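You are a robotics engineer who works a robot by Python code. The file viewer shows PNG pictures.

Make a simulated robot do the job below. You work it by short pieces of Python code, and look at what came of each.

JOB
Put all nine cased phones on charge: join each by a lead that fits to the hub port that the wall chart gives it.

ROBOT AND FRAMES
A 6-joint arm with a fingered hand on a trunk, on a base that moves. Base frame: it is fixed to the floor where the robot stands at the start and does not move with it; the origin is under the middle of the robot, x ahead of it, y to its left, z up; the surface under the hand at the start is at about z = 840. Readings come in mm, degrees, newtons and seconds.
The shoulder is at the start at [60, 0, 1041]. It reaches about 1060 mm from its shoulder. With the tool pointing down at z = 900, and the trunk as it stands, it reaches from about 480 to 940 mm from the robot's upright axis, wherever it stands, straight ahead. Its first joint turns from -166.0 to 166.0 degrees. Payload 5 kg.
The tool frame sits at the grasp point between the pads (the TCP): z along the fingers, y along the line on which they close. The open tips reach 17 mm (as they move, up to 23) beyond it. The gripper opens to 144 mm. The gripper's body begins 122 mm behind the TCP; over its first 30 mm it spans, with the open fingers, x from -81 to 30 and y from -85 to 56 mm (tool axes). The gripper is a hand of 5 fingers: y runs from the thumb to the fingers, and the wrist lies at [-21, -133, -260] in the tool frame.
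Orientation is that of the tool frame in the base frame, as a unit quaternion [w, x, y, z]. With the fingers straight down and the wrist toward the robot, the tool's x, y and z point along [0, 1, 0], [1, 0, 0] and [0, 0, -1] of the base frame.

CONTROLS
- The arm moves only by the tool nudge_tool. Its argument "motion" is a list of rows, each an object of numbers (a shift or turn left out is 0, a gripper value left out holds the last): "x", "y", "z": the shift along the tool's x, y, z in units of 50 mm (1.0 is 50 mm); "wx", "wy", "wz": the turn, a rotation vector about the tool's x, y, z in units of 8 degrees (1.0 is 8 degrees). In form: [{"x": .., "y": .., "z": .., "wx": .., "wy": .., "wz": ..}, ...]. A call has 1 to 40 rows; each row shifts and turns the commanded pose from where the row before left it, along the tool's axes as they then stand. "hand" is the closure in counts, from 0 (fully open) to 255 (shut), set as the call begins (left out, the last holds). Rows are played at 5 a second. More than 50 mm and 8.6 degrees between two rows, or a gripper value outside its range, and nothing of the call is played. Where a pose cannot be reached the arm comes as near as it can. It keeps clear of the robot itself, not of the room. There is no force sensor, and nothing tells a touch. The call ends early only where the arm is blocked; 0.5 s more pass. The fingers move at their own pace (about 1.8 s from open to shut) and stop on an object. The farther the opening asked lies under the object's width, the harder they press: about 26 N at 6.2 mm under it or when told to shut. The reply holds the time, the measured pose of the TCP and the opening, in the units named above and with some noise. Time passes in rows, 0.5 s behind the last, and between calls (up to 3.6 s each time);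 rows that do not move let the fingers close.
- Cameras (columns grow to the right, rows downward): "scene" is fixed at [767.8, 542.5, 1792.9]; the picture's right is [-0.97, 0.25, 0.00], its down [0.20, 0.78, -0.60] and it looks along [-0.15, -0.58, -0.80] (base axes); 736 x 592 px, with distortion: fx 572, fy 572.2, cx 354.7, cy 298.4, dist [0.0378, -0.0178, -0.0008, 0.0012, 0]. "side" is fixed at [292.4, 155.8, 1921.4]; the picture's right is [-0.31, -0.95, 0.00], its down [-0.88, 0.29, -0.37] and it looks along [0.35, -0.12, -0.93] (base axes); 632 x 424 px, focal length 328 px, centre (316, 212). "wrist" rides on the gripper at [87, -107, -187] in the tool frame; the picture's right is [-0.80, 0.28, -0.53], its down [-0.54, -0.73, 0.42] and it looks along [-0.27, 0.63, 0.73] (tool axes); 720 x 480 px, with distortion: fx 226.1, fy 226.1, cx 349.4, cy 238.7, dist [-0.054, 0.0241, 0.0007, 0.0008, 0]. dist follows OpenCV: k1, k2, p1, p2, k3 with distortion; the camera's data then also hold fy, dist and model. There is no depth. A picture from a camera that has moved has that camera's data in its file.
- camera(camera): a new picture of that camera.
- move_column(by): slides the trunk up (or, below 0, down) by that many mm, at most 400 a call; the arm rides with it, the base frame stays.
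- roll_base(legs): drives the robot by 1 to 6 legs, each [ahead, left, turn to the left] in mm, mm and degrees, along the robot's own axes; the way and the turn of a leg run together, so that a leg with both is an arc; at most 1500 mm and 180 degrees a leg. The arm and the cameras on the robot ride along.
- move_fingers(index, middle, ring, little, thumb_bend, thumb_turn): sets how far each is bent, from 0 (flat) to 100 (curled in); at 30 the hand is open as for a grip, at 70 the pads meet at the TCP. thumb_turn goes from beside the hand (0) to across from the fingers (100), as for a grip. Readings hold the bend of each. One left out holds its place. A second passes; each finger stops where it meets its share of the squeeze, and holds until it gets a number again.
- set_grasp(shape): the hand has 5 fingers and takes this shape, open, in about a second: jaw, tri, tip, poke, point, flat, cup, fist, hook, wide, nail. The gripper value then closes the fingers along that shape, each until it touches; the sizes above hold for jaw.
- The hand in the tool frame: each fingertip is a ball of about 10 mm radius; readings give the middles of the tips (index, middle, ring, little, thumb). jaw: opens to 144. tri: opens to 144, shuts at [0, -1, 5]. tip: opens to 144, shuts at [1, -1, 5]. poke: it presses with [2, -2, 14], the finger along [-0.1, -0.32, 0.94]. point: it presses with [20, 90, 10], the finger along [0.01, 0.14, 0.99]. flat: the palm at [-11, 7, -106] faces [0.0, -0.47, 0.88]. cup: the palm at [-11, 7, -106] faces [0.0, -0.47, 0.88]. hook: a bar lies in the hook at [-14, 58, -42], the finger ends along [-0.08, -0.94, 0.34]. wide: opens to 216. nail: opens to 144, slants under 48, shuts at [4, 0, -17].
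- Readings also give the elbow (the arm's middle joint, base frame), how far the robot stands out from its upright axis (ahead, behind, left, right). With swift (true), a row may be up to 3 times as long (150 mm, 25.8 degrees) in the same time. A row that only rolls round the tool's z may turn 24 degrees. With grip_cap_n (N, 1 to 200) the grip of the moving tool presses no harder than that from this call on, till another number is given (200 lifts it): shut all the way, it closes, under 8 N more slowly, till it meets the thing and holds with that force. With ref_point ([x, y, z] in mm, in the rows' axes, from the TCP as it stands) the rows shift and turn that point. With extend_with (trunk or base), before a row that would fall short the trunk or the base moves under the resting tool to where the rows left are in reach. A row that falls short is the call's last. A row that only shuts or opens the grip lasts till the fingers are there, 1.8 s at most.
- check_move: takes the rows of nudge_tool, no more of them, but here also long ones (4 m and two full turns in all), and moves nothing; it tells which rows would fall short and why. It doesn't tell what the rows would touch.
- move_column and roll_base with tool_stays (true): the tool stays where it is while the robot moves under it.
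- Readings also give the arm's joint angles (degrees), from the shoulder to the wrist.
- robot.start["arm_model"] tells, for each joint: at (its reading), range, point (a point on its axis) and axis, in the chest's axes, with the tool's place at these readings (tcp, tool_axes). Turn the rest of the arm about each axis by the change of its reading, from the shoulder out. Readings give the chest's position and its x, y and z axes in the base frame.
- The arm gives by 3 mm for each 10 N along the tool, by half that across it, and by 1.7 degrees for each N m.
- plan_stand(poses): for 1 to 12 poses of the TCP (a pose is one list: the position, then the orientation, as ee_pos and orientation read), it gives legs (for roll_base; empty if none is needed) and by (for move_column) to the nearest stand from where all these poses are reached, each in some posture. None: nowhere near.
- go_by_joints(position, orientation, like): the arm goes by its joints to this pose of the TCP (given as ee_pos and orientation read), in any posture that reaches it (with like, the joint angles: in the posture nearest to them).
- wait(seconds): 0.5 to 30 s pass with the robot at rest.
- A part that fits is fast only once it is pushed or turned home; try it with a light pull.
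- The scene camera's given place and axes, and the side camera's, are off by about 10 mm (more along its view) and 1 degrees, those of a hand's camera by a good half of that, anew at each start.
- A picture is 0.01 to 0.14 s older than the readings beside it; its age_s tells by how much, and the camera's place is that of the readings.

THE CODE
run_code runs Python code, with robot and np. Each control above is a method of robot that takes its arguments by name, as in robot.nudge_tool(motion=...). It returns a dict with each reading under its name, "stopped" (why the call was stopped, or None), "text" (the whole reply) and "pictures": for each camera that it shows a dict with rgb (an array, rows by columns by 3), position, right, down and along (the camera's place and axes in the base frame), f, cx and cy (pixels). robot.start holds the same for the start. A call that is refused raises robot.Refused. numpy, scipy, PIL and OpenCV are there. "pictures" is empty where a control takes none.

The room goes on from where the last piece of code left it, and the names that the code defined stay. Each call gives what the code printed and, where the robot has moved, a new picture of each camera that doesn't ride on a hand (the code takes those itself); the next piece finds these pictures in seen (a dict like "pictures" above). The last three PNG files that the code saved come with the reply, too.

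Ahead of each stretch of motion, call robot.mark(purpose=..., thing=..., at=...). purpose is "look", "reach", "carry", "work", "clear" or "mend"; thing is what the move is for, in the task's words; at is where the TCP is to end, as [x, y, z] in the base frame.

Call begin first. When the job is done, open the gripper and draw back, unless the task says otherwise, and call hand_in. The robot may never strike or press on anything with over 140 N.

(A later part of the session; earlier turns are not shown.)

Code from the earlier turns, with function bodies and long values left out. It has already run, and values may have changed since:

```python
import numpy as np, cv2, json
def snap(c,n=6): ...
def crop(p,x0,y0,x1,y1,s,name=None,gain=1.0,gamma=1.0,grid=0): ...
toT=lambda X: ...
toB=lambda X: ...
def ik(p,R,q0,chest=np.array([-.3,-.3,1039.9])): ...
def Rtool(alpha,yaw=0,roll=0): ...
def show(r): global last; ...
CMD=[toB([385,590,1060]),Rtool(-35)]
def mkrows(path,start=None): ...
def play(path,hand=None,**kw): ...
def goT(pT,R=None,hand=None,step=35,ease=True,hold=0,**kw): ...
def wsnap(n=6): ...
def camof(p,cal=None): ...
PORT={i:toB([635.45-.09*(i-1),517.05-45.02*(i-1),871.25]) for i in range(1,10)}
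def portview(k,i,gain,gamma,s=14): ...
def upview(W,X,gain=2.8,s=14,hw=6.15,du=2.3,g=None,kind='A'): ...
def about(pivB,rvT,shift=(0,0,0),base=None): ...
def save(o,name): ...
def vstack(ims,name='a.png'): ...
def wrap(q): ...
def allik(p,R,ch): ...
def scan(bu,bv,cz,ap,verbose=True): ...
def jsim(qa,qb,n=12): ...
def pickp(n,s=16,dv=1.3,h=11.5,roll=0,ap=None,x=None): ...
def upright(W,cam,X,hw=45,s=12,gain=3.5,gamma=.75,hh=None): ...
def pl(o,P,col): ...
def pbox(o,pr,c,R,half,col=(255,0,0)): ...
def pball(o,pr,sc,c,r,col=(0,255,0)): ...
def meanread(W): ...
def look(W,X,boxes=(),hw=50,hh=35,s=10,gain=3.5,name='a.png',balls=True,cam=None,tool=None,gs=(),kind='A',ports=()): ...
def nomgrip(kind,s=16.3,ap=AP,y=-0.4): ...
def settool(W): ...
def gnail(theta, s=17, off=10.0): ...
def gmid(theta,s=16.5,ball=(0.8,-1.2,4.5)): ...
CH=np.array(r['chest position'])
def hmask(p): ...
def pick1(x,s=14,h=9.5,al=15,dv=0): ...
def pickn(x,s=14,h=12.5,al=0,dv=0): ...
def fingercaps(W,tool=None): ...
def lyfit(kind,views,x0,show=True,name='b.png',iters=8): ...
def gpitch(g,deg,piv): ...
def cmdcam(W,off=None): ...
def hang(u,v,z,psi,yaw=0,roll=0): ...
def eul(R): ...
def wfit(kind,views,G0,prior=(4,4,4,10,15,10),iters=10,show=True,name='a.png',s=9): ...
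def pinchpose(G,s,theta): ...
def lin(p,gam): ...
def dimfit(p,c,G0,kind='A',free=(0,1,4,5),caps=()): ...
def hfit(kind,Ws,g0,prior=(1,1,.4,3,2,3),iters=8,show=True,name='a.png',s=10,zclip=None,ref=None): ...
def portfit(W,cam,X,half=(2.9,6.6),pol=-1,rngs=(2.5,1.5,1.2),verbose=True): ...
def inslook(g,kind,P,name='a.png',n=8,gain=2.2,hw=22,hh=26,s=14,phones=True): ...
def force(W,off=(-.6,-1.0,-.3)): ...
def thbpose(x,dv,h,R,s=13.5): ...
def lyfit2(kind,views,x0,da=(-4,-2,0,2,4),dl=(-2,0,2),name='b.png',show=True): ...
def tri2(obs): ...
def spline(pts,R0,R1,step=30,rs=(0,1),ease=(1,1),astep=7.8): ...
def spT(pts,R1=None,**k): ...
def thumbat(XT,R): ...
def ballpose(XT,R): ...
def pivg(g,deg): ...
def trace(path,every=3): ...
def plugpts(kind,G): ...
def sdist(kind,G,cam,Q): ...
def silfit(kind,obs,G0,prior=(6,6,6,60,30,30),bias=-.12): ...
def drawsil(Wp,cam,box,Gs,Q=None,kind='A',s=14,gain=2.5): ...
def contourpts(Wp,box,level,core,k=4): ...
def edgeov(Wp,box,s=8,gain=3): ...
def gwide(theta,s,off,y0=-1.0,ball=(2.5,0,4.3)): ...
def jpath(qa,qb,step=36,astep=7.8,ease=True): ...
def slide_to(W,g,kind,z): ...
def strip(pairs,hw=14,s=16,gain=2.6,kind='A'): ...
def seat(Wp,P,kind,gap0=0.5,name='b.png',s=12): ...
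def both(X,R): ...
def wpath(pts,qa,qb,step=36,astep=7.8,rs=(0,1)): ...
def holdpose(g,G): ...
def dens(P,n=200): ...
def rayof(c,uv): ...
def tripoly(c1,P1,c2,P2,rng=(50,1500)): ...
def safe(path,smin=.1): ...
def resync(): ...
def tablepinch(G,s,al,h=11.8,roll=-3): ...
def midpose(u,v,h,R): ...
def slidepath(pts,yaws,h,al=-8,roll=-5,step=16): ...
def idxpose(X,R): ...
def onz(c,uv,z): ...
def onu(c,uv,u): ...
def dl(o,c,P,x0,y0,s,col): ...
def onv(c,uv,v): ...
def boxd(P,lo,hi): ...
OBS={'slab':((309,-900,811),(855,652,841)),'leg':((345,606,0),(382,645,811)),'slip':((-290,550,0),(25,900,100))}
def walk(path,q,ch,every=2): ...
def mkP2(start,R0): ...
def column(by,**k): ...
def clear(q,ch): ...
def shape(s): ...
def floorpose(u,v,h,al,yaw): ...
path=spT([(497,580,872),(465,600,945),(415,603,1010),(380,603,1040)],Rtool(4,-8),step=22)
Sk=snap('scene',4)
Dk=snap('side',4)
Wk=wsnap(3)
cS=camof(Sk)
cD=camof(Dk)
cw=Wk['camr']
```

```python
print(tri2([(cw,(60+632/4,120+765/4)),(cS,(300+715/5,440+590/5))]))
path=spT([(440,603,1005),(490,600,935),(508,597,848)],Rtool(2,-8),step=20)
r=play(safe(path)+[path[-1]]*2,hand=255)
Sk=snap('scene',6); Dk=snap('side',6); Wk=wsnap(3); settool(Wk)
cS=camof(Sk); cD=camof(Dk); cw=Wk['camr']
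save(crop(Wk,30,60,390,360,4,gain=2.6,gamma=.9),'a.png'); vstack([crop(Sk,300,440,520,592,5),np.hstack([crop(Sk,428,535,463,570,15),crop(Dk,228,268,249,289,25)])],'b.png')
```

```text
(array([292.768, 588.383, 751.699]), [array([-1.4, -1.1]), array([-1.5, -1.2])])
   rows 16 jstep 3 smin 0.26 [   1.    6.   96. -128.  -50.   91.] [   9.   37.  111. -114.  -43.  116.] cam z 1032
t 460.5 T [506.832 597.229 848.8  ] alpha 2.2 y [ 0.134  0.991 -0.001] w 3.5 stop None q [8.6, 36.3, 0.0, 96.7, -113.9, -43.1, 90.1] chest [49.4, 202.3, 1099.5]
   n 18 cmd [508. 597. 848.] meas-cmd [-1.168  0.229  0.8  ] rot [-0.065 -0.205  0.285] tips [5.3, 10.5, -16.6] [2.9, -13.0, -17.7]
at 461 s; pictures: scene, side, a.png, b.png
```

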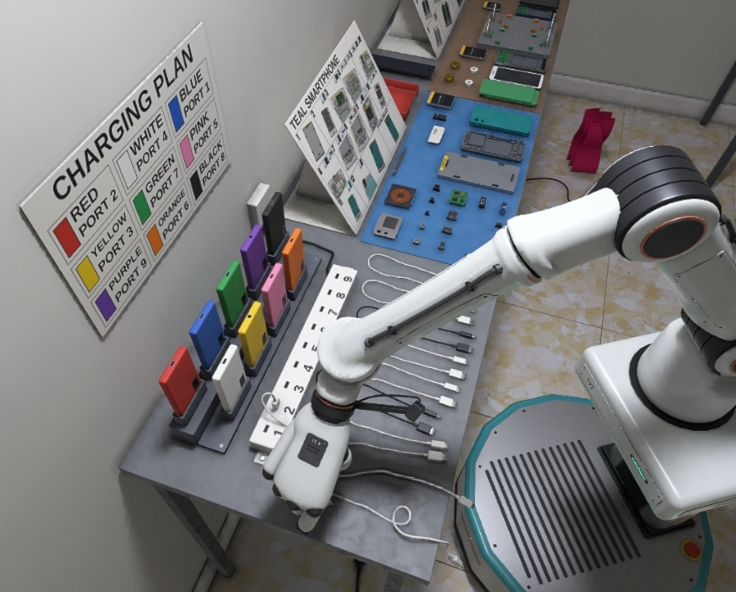

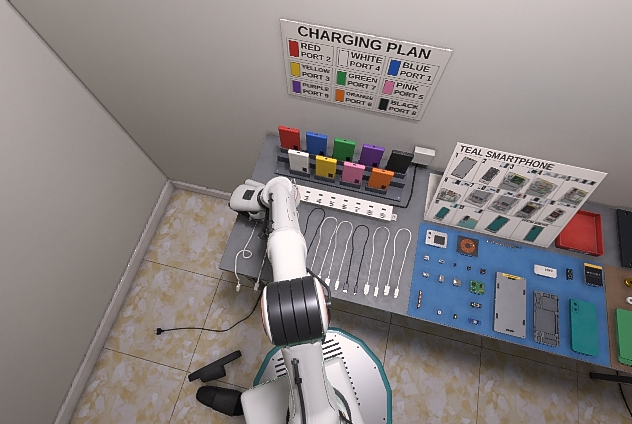

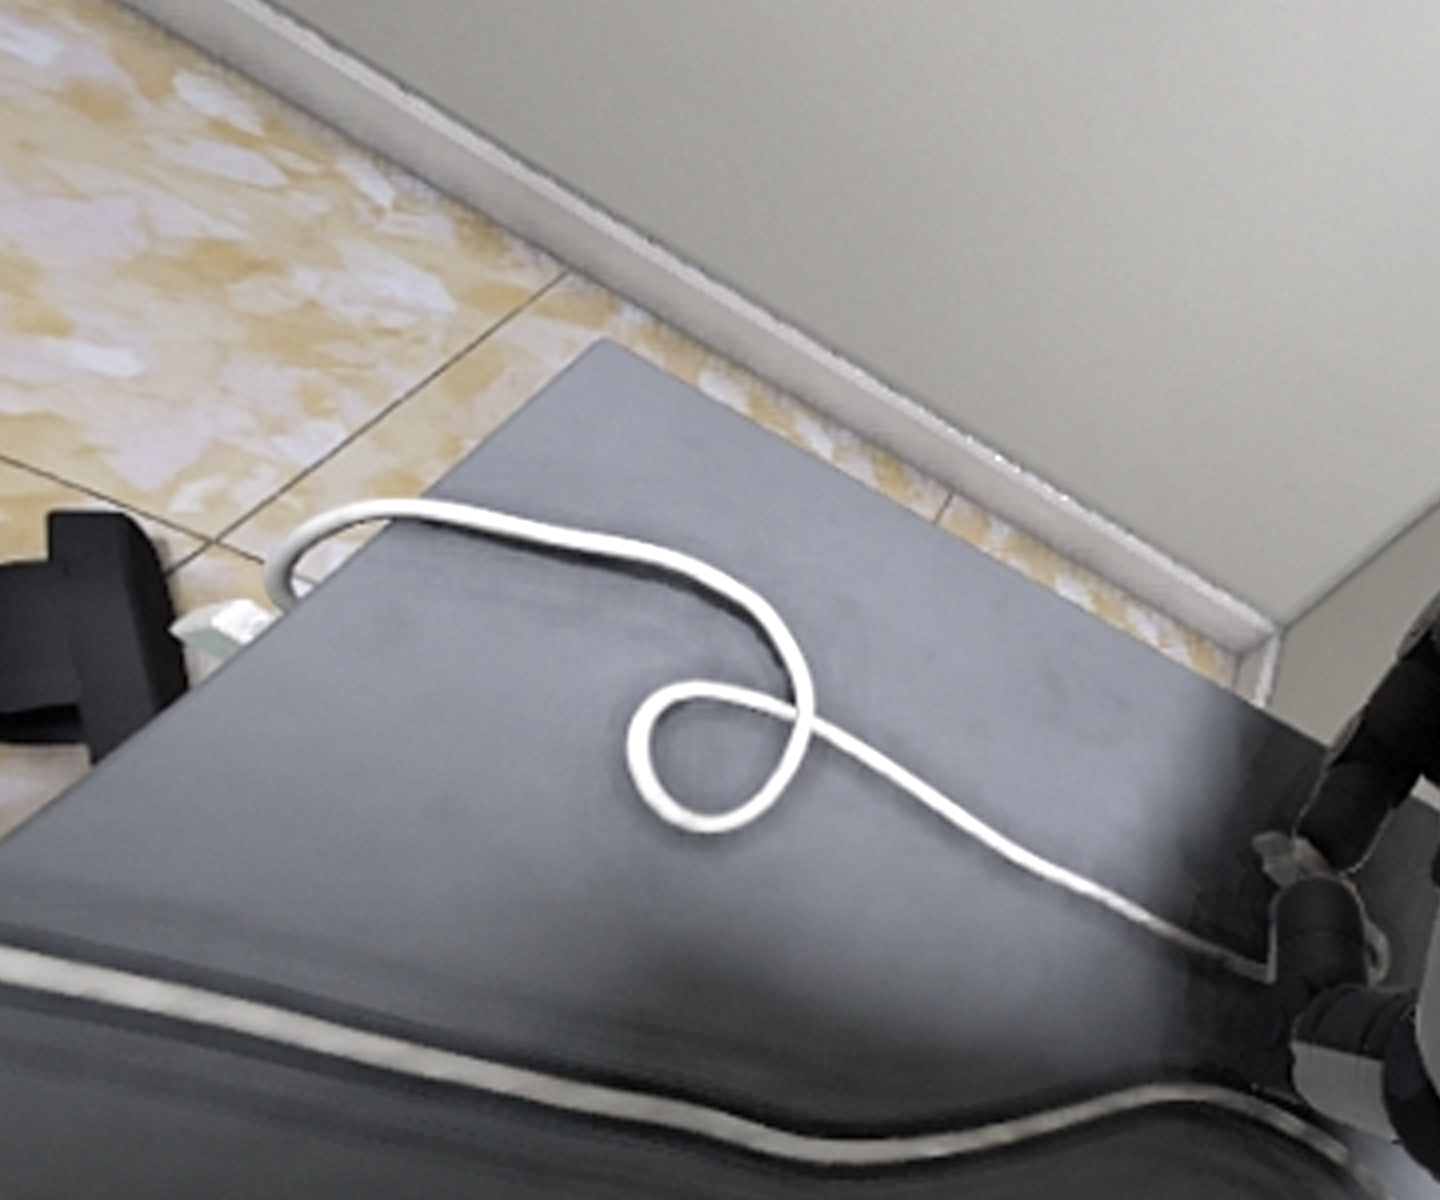

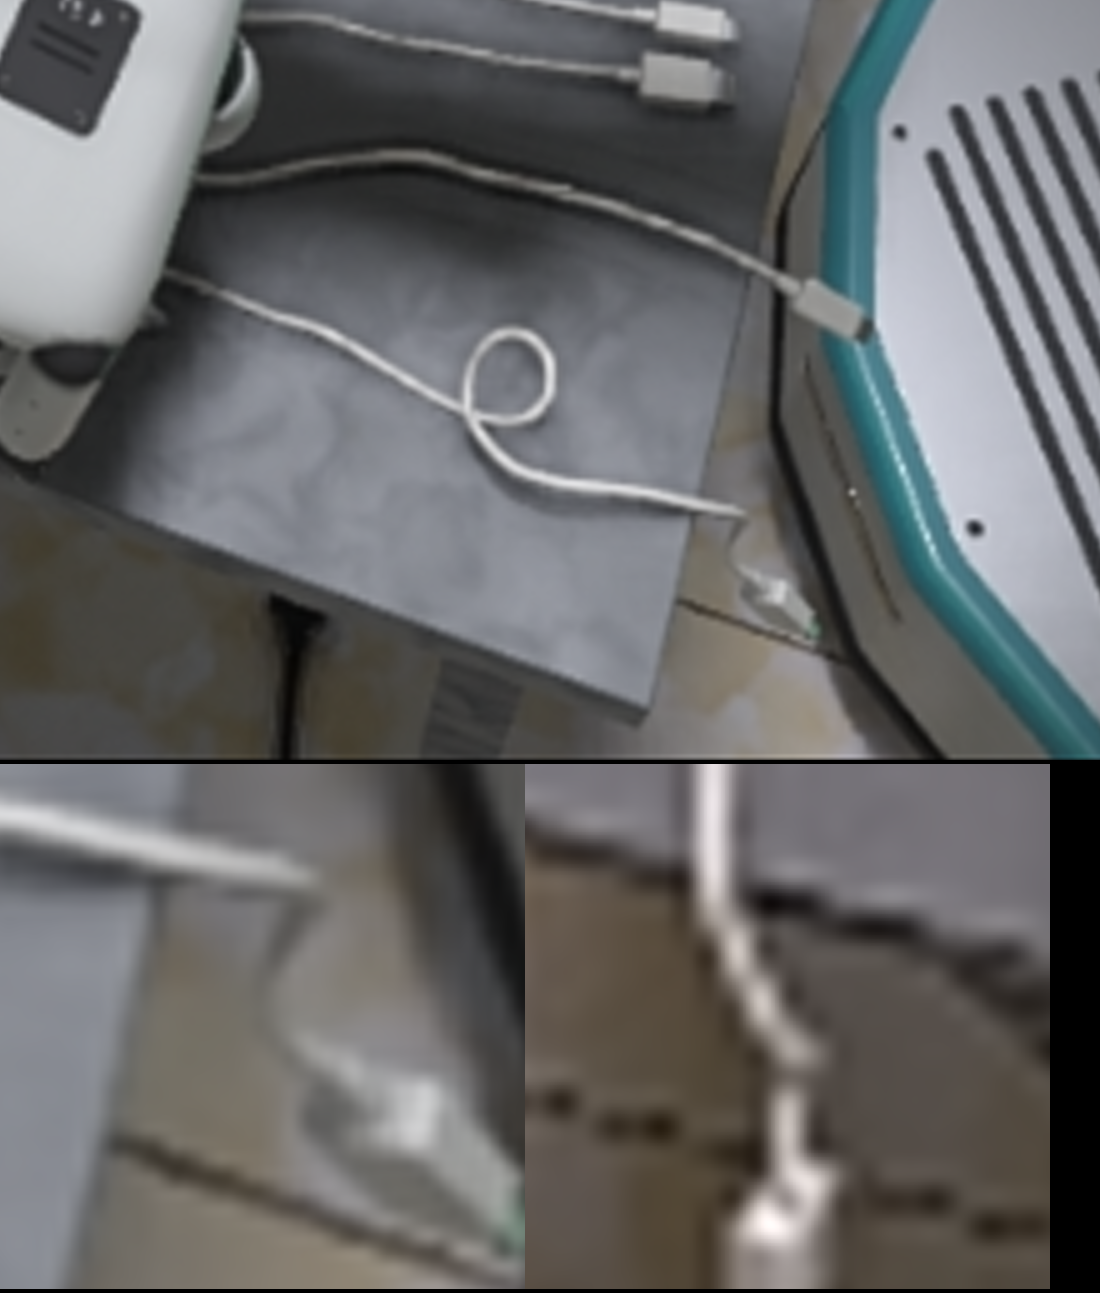

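```python
S_a=Sk; 
r=goT([488,597,840],step=7,hand=255,hold=2)
Sk=snap('scene',6); Dk=snap('side',6); Wk=wsnap(3); settool(Wk); cw=Wk['camr']
vstack([crop(S_a,320,480,500,580,6),crop(Sk,320,480,500,580,6)],'b.png')
save(crop(Wk,30,60,390,360,4,gain=2.6,gamma=.9),'a.png')
```

```text
t 462.0 T [488.435 594.741 840.   ] alpha 2.3 y [ 0.134  0.991 -0.002] w 3.5 stop None q [7.7, 34.9, 0.0, 100.7, -111.4, -40.7, 86.3] chest [49.4, 202.4, 1099.5]
   n 7 cmd [488. 597. 840.] meas-cmd [ 0.435 -2.259  0.   ] rot [-0.152 -0.342  0.284] tips [5.3, 10.5, -16.6] [2.9, -13.0, -17.7]
at 462 s; pictures: scene, side, b.png, a.png
```

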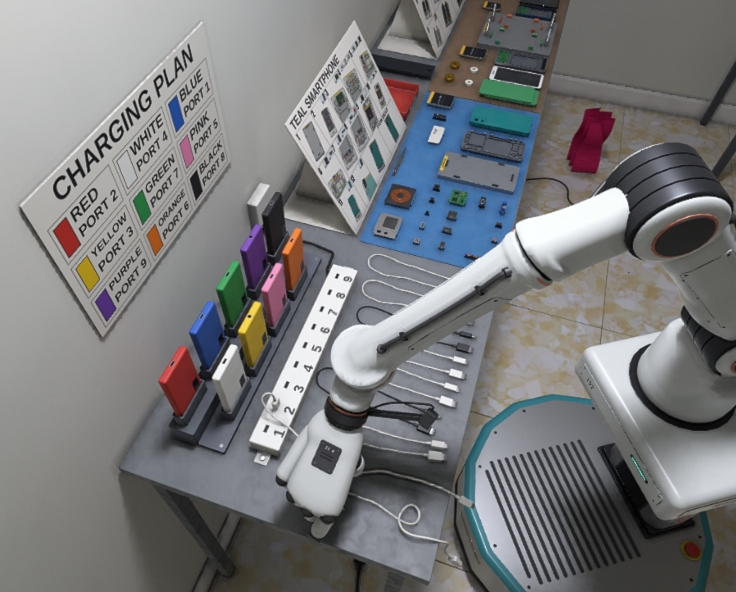

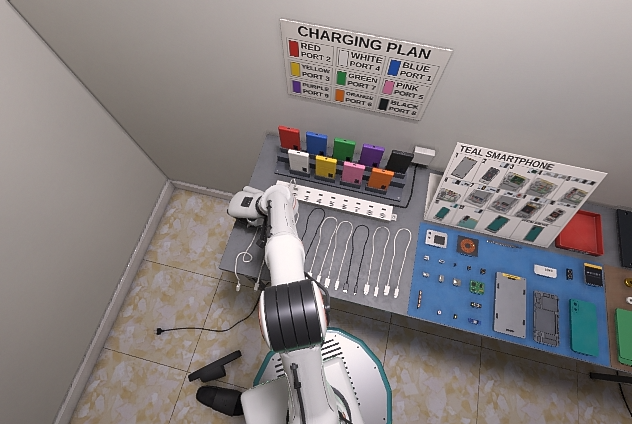

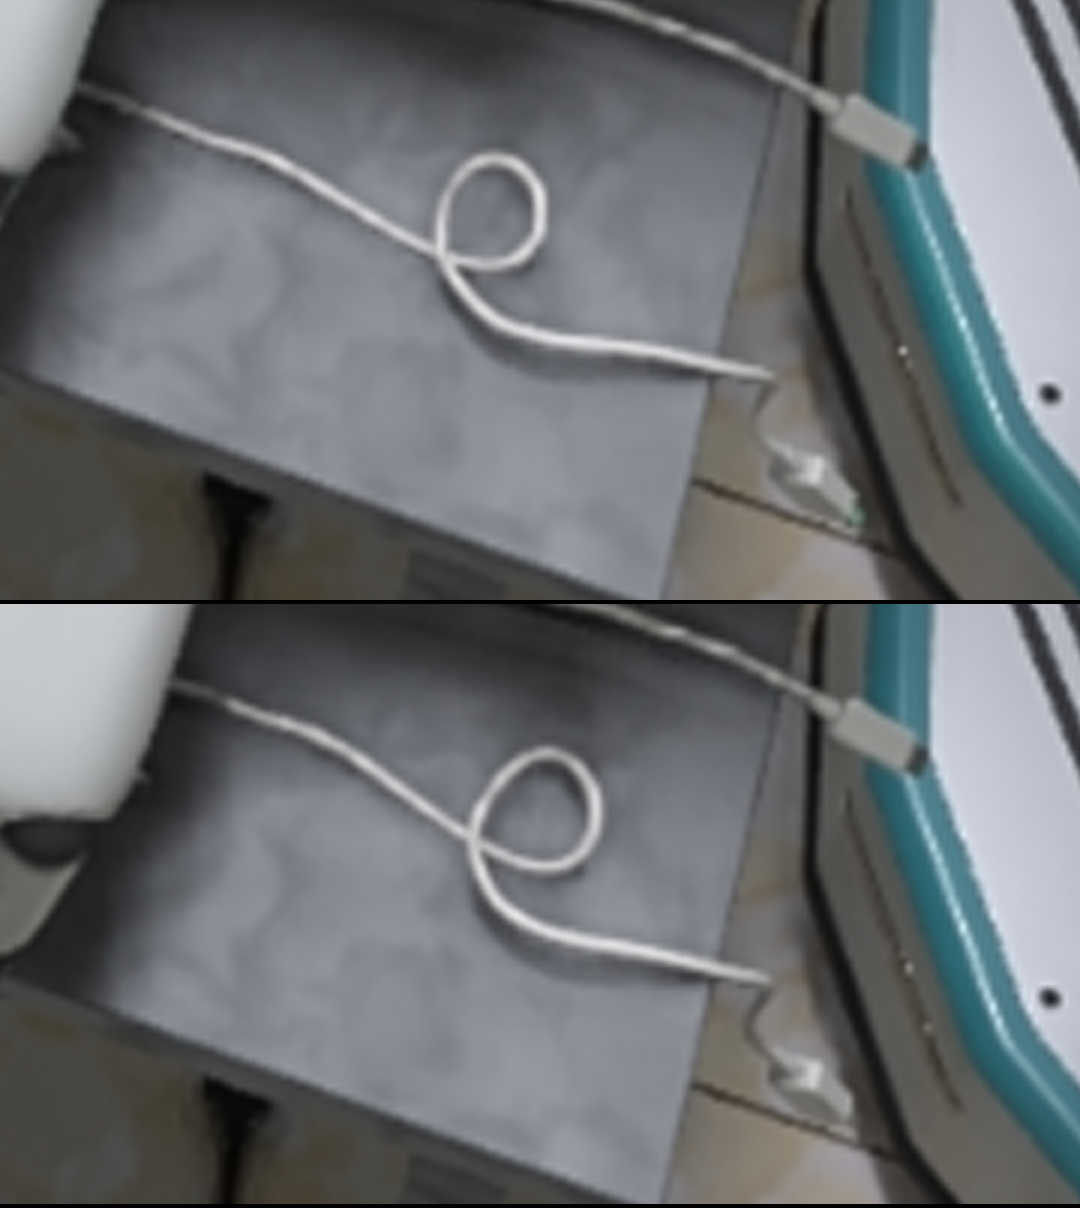

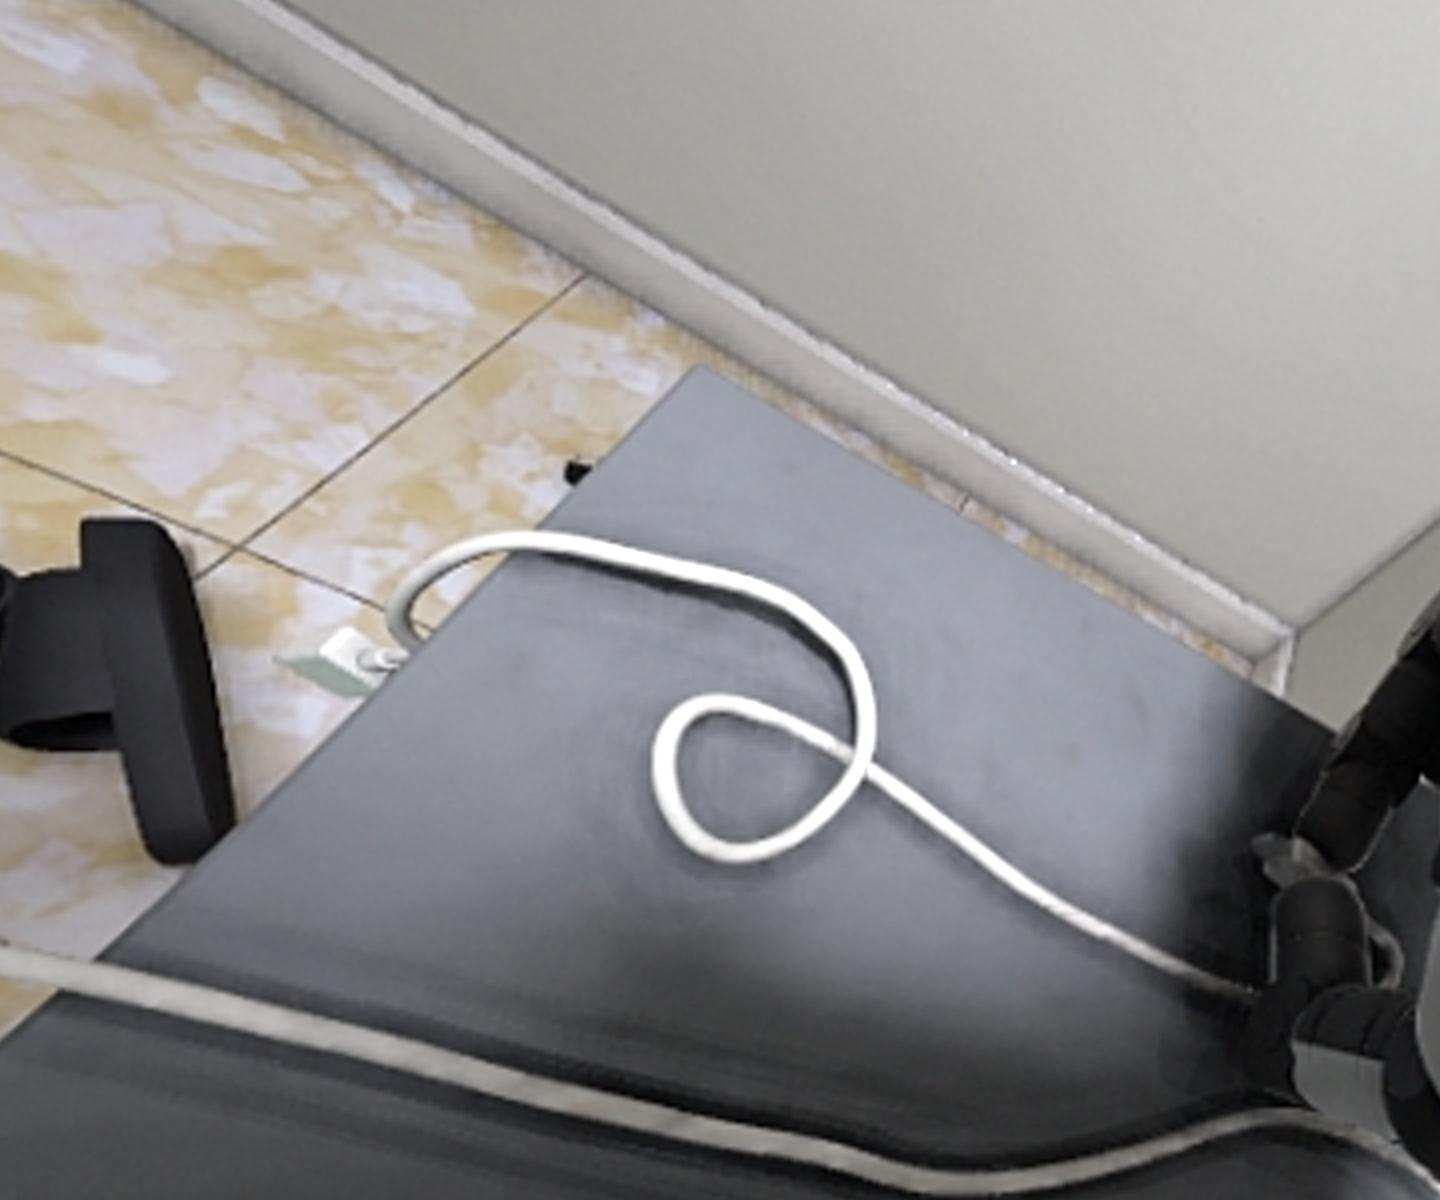

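```python
S_a=Sk; 
r=goT([472,600,837],step=7,hand=255,hold=2)
Sk=snap('scene',6); Dk=snap('side',6); Wk=wsnap(3); settool(Wk); cw=Wk['camr']
vstack([crop(S_a,320,480,500,580,6),crop(Sk,320,480,500,580,6)],'b.png')
```

```text
t 463.4 T [471.827 599.245 838.   ] alpha 2.3 y [ 0.134  0.991 -0.002] w 3.5 stop None q [6.7, 33.6, 0.0, 103.5, -109.8, -39.1, 84.4] chest [49.4, 202.4, 1099.5]
   n 6 cmd [472. 600. 837.] meas-cmd [-0.173 -0.755  1.   ] rot [-0.152 -0.342  0.284] tips [5.3, 10.5, -16.6] [2.9, -13.0, -17.7]
at 464 s; pictures: scene, side, b.png
```

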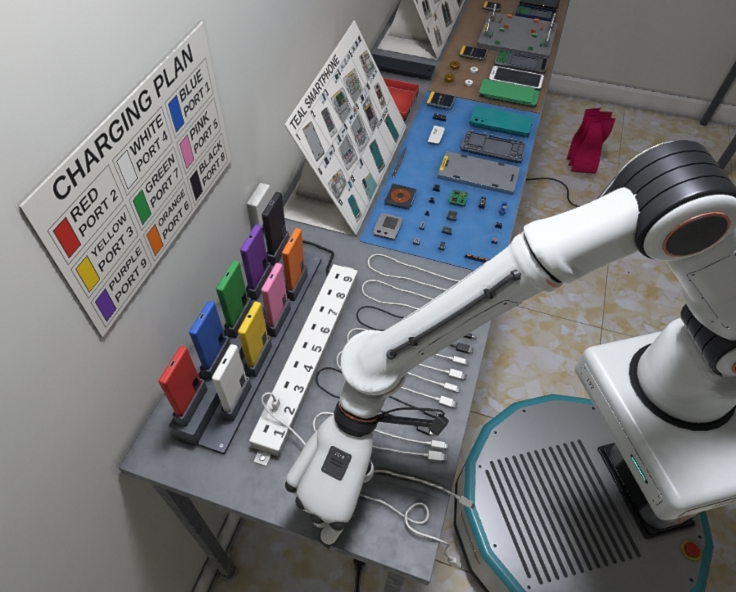

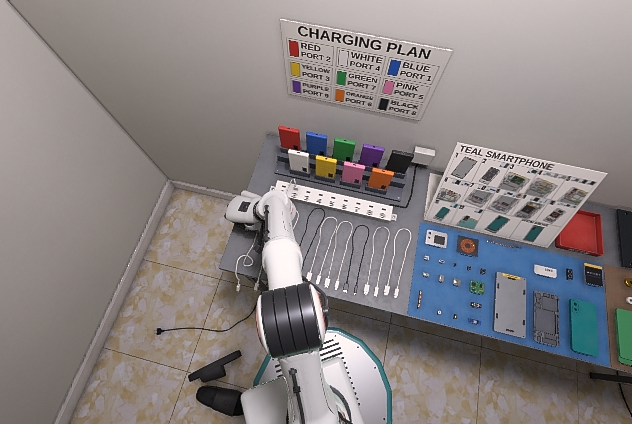

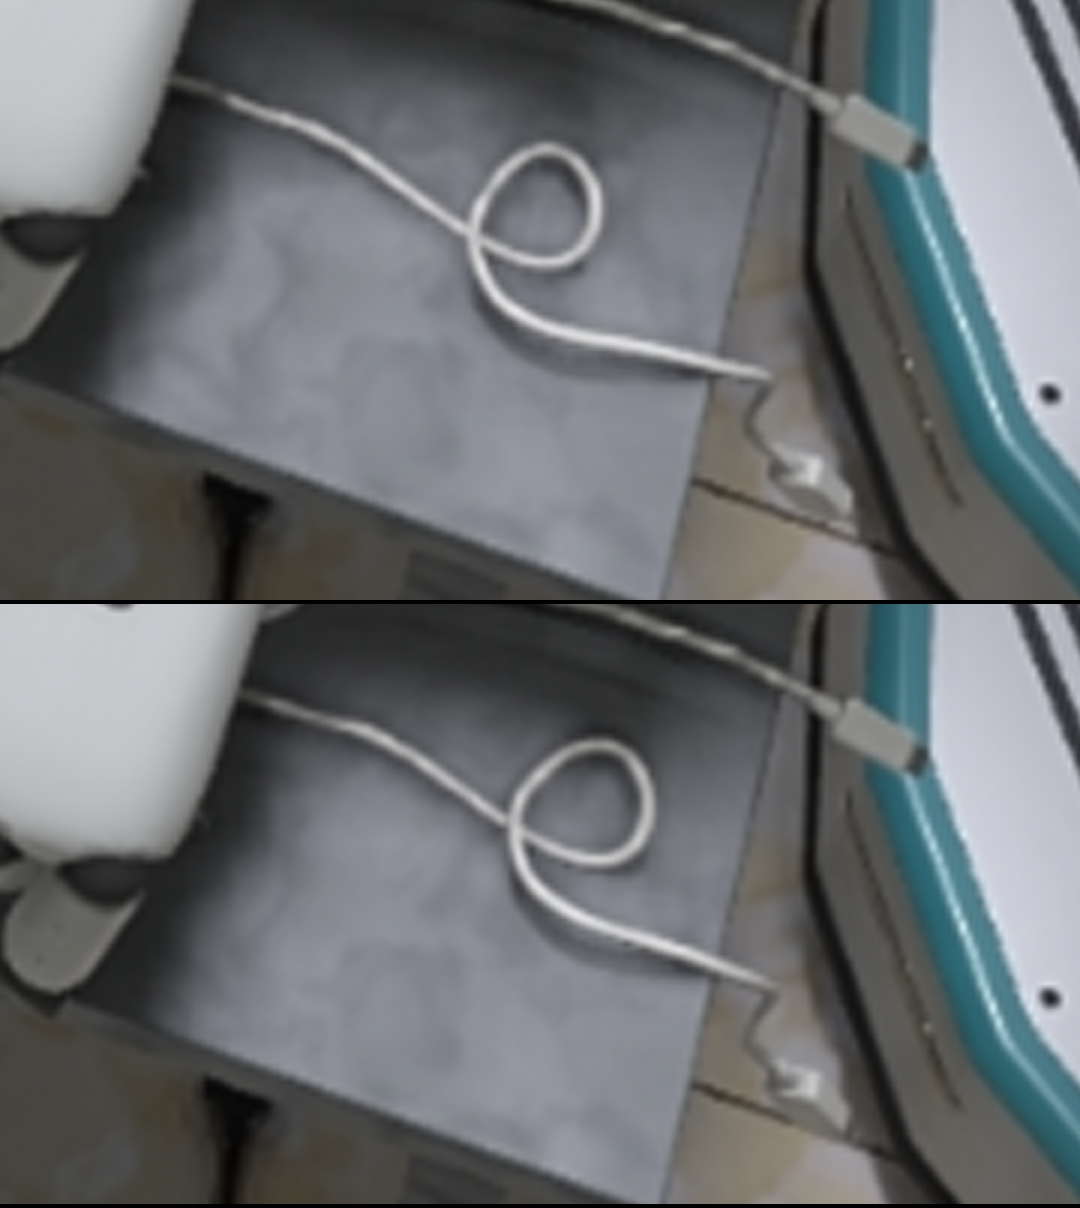

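```python
robot.mark(purpose='clear',thing='lead 1, its phone plug',at=list(toB([465,600,900])))
r=goT([475,600,836],step=7,hand=255)
r=play([(CMD[0],CMD[1])]*2,hand=228)
S_b=snap('scene',2)
r=goT([470,600,900],step=16,hand=222)
Sk=snap('scene',6); Dk=snap('side',6); Wk=wsnap(3); settool(Wk); cw=Wk['camr']
vstack([crop(S_b,300,470,500,580,5),crop(Sk,300,470,500,580,5)],'b.png')
save(crop(Wk,30,100,420,400,3.5,gain=2.6,gamma=.9),'a.png')
```

```text
t 464.6 T [474.381 599.348 836.6  ] alpha 2.2 y [ 0.134  0.991 -0.001] w 3.5 stop None q [6.9, 34.0, 0.0, 102.9, -110.0, -39.4, 84.6] chest [49.4, 202.3, 1099.5]
   n 1 cmd [475. 600. 836.] meas-cmd [-0.619 -0.652  0.6  ] rot [-0.065 -0.205  0.285] tips [5.3, 10.5, -16.6] [2.9, -13.0, -17.7]
t 466.4 T [474.243 599.377 836.5  ] alpha 2.2 y [ 0.134  0.991 -0.001] w 14.6 stop None q [6.9, 34.0, 0.0, 102.9, -110.0, -39.4, 84.5] chest [49.4, 202.4, 1099.5]
   n 2 cmd [475. 600. 836.] meas-cmd [-0.757 -0.623  0.5  ] rot [-0.065 -0.205  0.285] tips [3.7, 18.3, -15.2] [2.1, -19.3, -16.9]
t 468.6 T [469.304 599.28  899.7  ] alpha 2.2 y [ 0.134  0.991 -0.001] w 17.2 stop None q [6.6, 27.2, 0.0, 103.2, -116.4, -43.5, 95.3] chest [49.2, 202.4, 1099.5]
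   n 6 cmd [470. 600. 900.] meas-cmd [-0.696 -0.72  -0.3  ] rot [-0.065 -0.205  0.285] tips [4.3, 19.7, -15.3] [2.9, -19.4, -16.0]
at 469 s; pictures: scene, side, b.png, a.png
```

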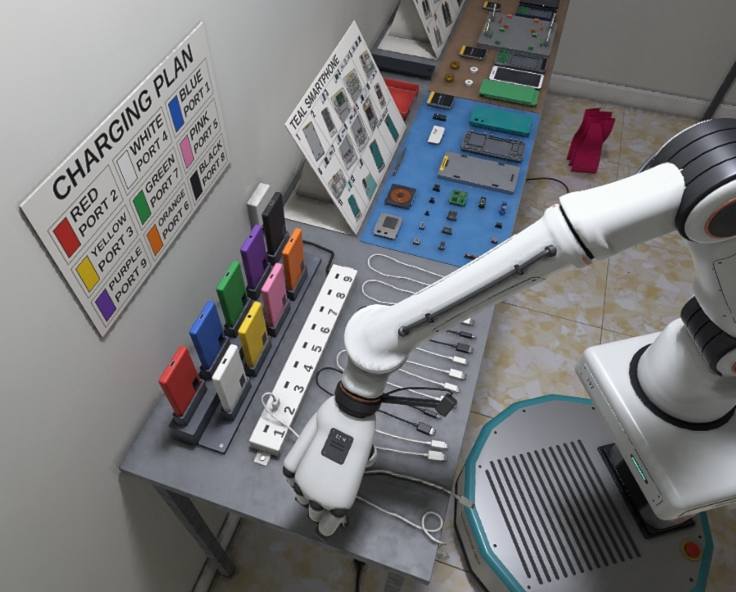

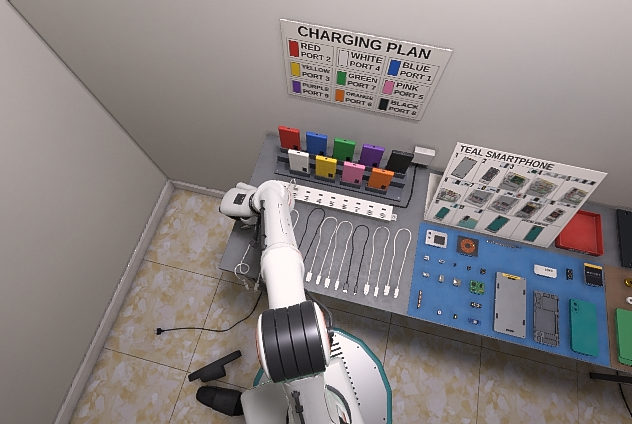

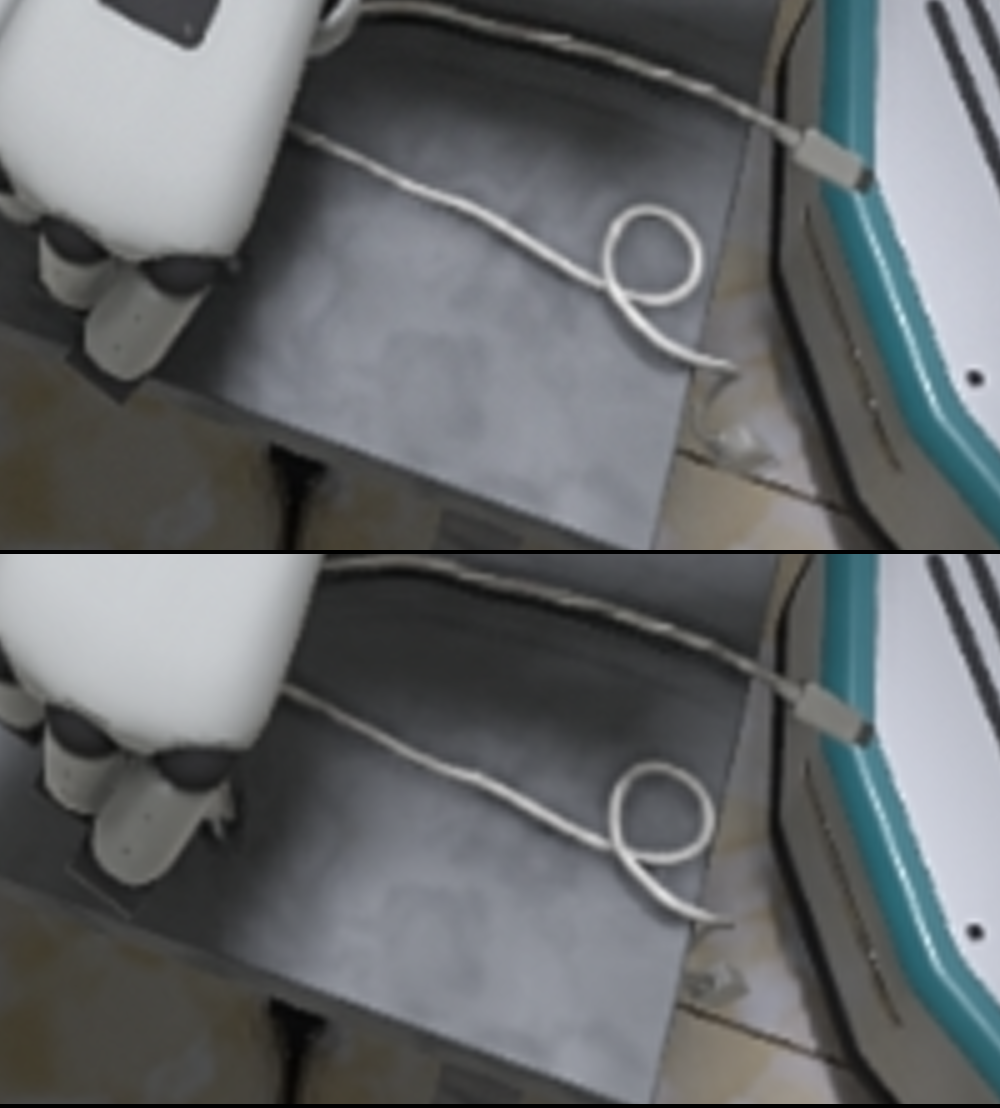

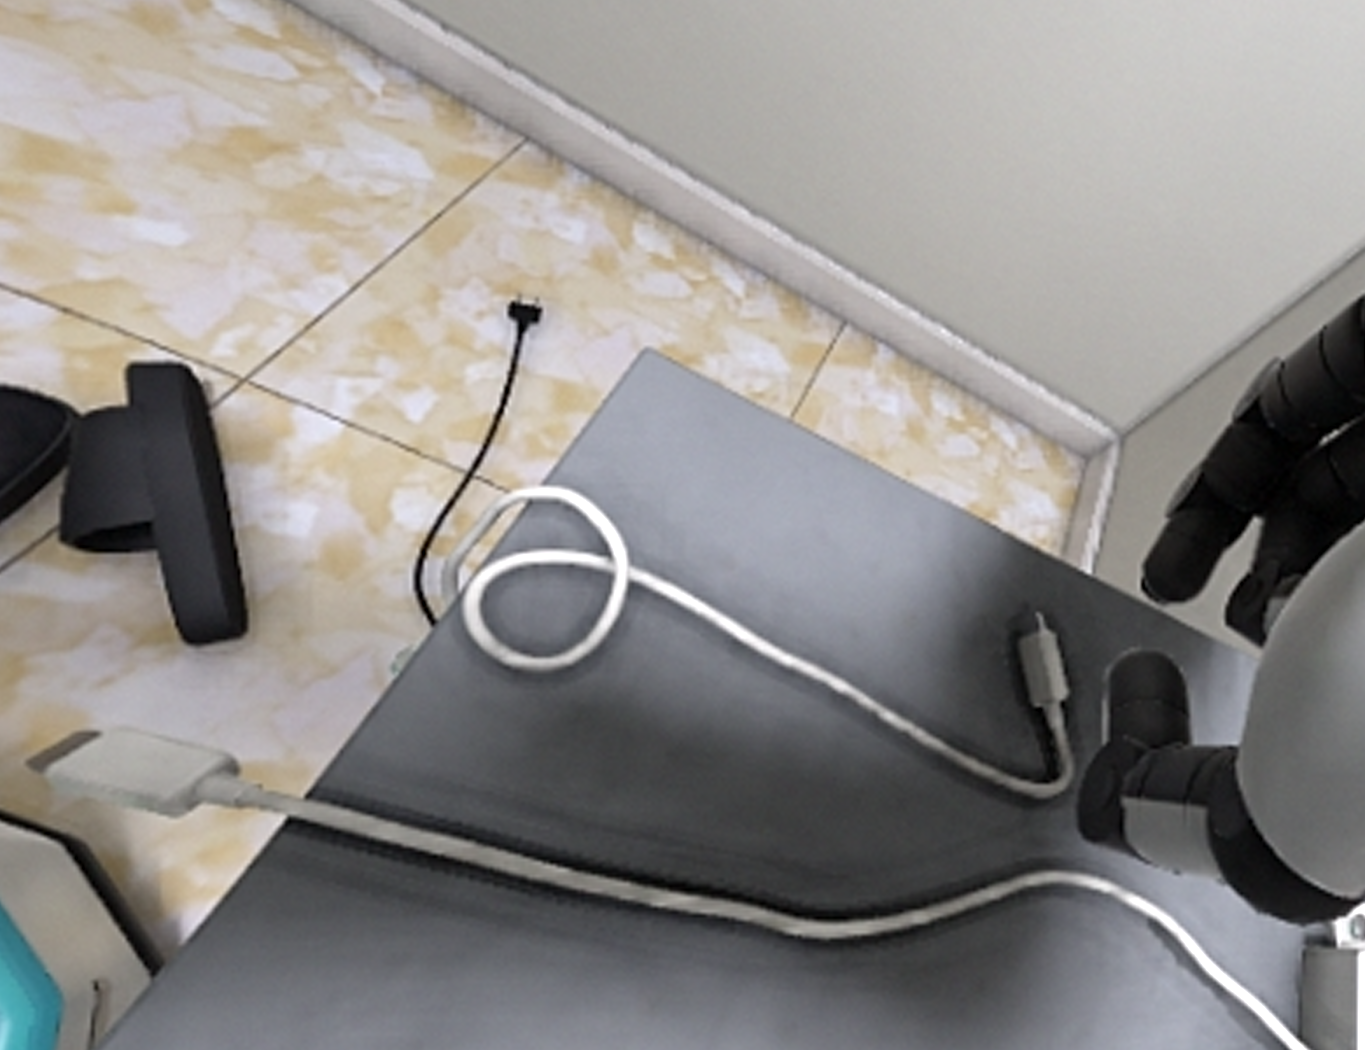

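```python
W_a=Wk; Wk=wsnap(3); settool(Wk); cw=Wk['camr']; print(W_a['reads'][-1]['t'],Wk['reads'][0]['t'],Wk['reads'][-1]['t'])
vstack([crop(W_a,130,220,350,340,6,gain=2.6),crop(Wk,130,220,350,340,6,gain=2.6)])
print(onz(cw,(30+1043/3.5,100+665/3.5),846),onz(cw,(30+1038/3.5,100+615/3.5),846))
```

```text
Traceback (most recent call last):
  File "code318", line 1, in <module>
    W_a=Wk; Wk=wsnap(3); settool(Wk); cw=Wk['camr']; print(W_a['reads'][-1]['t'],Wk['reads'][0]['t'],Wk['reads'][-1]['t'])
                                                           ~~~~~~~~~~~~~~~~^^^^^
KeyError: 't'
at 469 s; pictures: none, as the robot has not moved
```

```python
vstack([crop(W_a,130,220,350,340,6,gain=2.6),crop(Wk,130,220,350,340,6,gain=2.6)])
print(onz(cw,(30+1043/3.5,100+665/3.5),846),onz(cw,(30+1038/3.5,100+615/3.5),846))
Sk=snap('scene',6); Dk=snap('side',6)
save(np.hstack([crop(Sk,415,510,465,575,12,gain=1.3),crop(Dk,228,260,258,299,20)]),'b.png')
```

```text
[466.922 606.661 846.   ] [460.254 623.171 846.   ]
at 469 s; pictures: a.png, b.png
```

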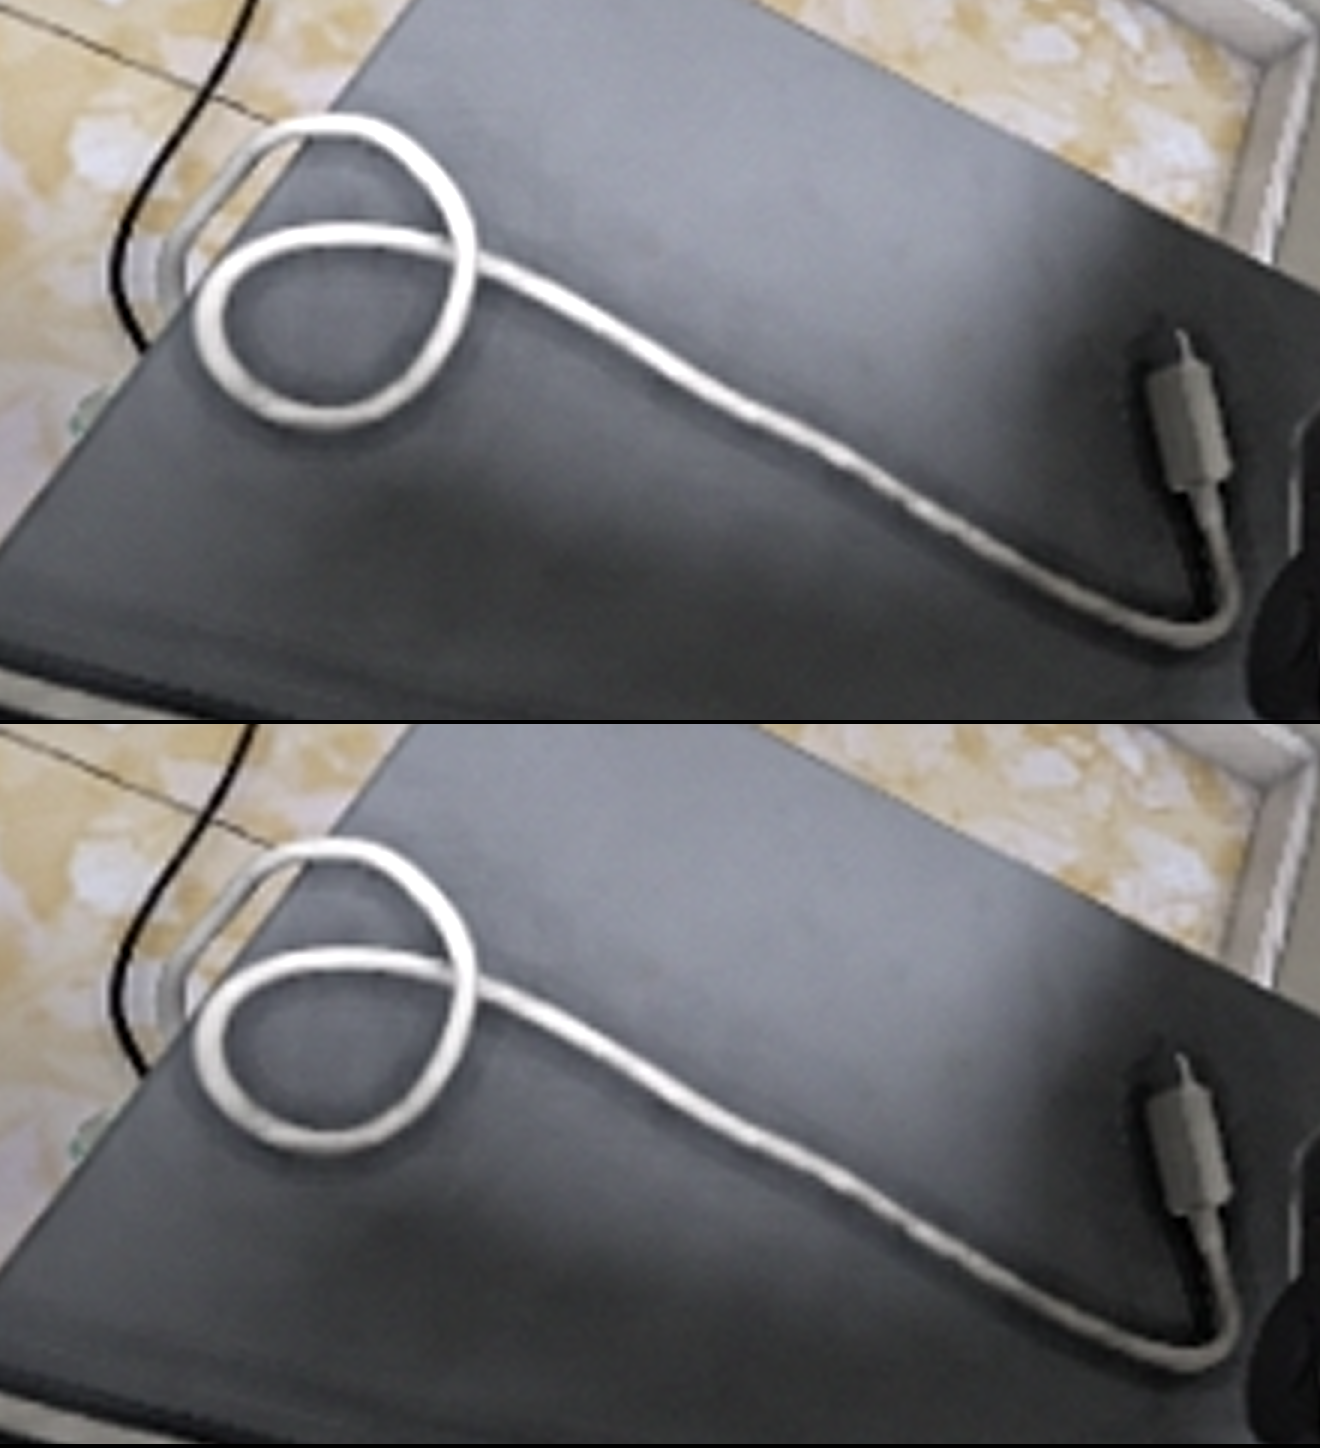

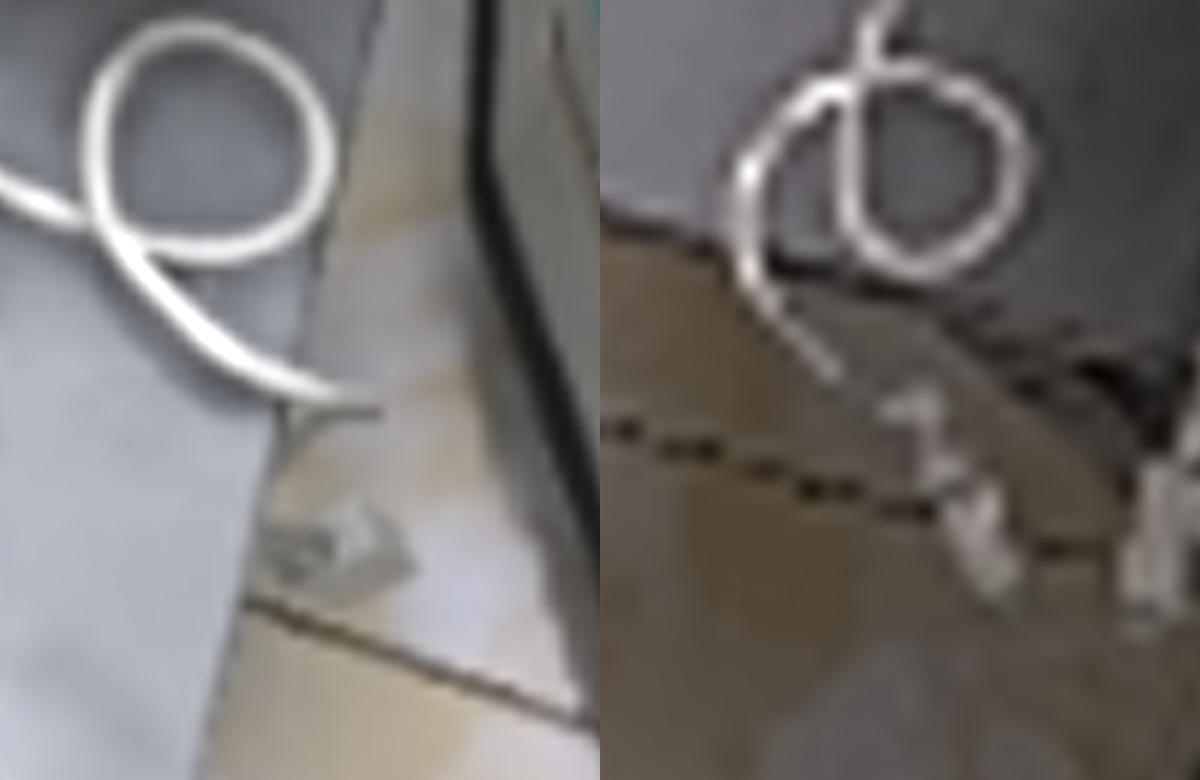

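```python
cS=camof(Sk); cD=camof(Dk)
X,e=tri2([(cS,(442.5,556.3)),(cD,(247.2,287.2))]); print(X,e)
print(tri2([(cS,(441,555.5)),(cD,(246,284))]))
for yaw,al in [(29,45),(29,55),(29,35),(0,45),(-61,45),(-61,55),(-40,45)]:
    R=Rtool(al,yaw); q,e,s=ik(toB(X),R,np.array([0,20,0,120,-110,-60,80.]),CH); print(yaw,al,both(X,R),{k:int(v) for k,v in clear(q,CH).items()})
for yaw,al in [(-90,45),(90,45),(0,45),(-90,35),(90,35)]: print('port',yaw,al,both(toT(PORT[1])+[0,0,20],Rtool(al,yaw)))
```

```text
[285.805 571.129 690.783] [array([0.6, 0.5]), array([ 0.2, -0.3])]
(array([291.904, 575.19 , 710.012]), [array([-0.4, -0.3]), array([-0.1,  0.2])])
29 45 [  0  50 141 -18 -75 -46] s0.31 | [   0   50  141  120   74 -267] s0.32 {'slab': 37, 'leg': 50, 'slip': 631, 'C2': -9, 'base': 421, 'floor': 690}
29 55 [ -1  57 141  -7 -92 -51] s0.28 | [  -1   57  141  118   92 -286] s0.30 {'slab': 52, 'leg': 50, 'slip': 627, 'C2': 10, 'base': 398, 'floor': 687}
29 35 [  0  44 138 -32 -59 -36] s0.30 | [   0   44  138  116   59 -247] s0.30 {'slab': 16, 'leg': 49, 'slip': 631, 'C2': -19, 'base': 421, 'floor': 694}
0 45 [-24  50 142  32 -80 -34] s0.29 | [ -24   50  142  167   80 -259] s0.29 {'slab': 21, 'leg': 42, 'slip': 631, 'C2': 17, 'base': 421, 'floor': 690}
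-61 45 [-43  53 114 117 -66 -56] s0.37 | [ -43   53  114  261   66 -273] s0.37 {'slab': -13, 'leg': 5, 'slip': 631, 'C2': 63, 'base': 421, 'floor': 690}
-61 55 [-46  60 107 126 -77 -61] s0.40 | [ -46   60  107  262   77 -284] s0.39 {'slab': -2, 'leg': 9, 'slip': 602, 'C2': 76, 'base': 421, 'floor': 687}
-40 45 [-43  50 127  88 -64 -45] s0.34 | [ -43   50  127  234   64 -260] s0.34 {'slab': 4, 'leg': 13, 'slip': 631, 'C2': 49, 'base': 421, 'floor': 690}
port -90 45 [  -8   56   64 -218  -82  258] s0.28 | [ -8  57  64 -85  82  31] s0.27
port 90 45 [  24   84   13  -76 -149   59] s0.04 | [  24   86    9  -17  153 -240] s0.05
port 0 45 [ 15  31 110 -56 -31  -8] s0.18 | [  15   31  110  109   31 -203] s0.18
port -90 35 [  -6   50   71 -218  -71  258] s0.30 | [ -6  50  71 -77  71  39] s0.29
port 90 35 [  22   86    5  -80 -154   70] s0.02 | [  22   78   20  -15  142 -228] s0.02
at 469 s; pictures: none, as the robot has not moved
```

```python
Xp=np.array([288,573,698.]); Rp=Rtool(52,25); pre=Xp-toT(Rp[:,2])*62
OBS['loop']=((285,555,811),(360,610,855))
q=np.array(last['joint angles'],float); ch=np.array(last['chest position'])
path=spT([(340,610,915),(225,595,885),(205,565,800),pre],Rp,step=42,rs=(0,.9))
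print(pre); q1=walk(path,q,ch,2)
print(robot.check_move(motion=mkrows(path))['text'])
```

```text
[243.721 552.352 736.171]
   0 [452. 602. 903.] [   5.   25.  107. -115.  -41.   92.] e0.00 s0.26 st4 {'slab': 48, 'leg': 101, 'loop': 89}
   2 [394. 608. 911.] [   1.   15.  120. -106.  -33.   75.] e0.00 s0.21 st10 {'slab': 56, 'leg': 87, 'C2': 117, 'loop': 52}
   4 [318. 610. 915.] [ -7.   4. 136. -80. -25.  39.] e0.00 s0.15 st21 {'slab': 59, 'leg': 92, 'C2': 91, 'loop': 45}
   6 [238. 599. 895.] [-17.  -2. 153. -28. -29. -17.] e0.00 s0.15 st28 {'slab': 75, 'leg': 119, 'C2': 72, 'loop': 47}
   8 [202. 575. 831.] [-22.  14. 162.   3. -62. -39.] e0.00 s0.23 st19 {'slab': 92, 'C2': 50, 'loop': 68}
   10 [218. 558. 769.] [-14.  39. 158.   7. -90. -44.] e0.00 s0.22 st11 {'slab': 83, 'leg': 116, 'C2': 41, 'loop': 64}
   12 [244. 552. 736.] [ -7.  47. 152.   2. -92. -46.] e0.00 s0.24 st3 {'slab': 70, 'leg': 96, 'C2': 35, 'loop': 58}
  min {'slab': 48, 'leg': 87, 'slip': 658, 'C2': 35, 'loop': 41, 'base': 448, 'floor': 733}
would fall short: row 7, 8, 9, 10, 11 (row 7: joint 3 at its end (1 is at the shoulder); short by 33.0 mm and 6.0 degrees; the last pose is in reach with the trunk moved by 50.0 mm; with extend_with the robot looks for a place from which the rows are in reach)
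fingertips at the last pose, as now bent (base frame): [[493.0, 353.0, 743.0], [459.0, 332.0, 788.0], [462.0, 327.0, 813.0], [466.0, 326.0, 832.0], [486.0, 314.0, 745.0]]
at 469 s; pictures: scene, side
```

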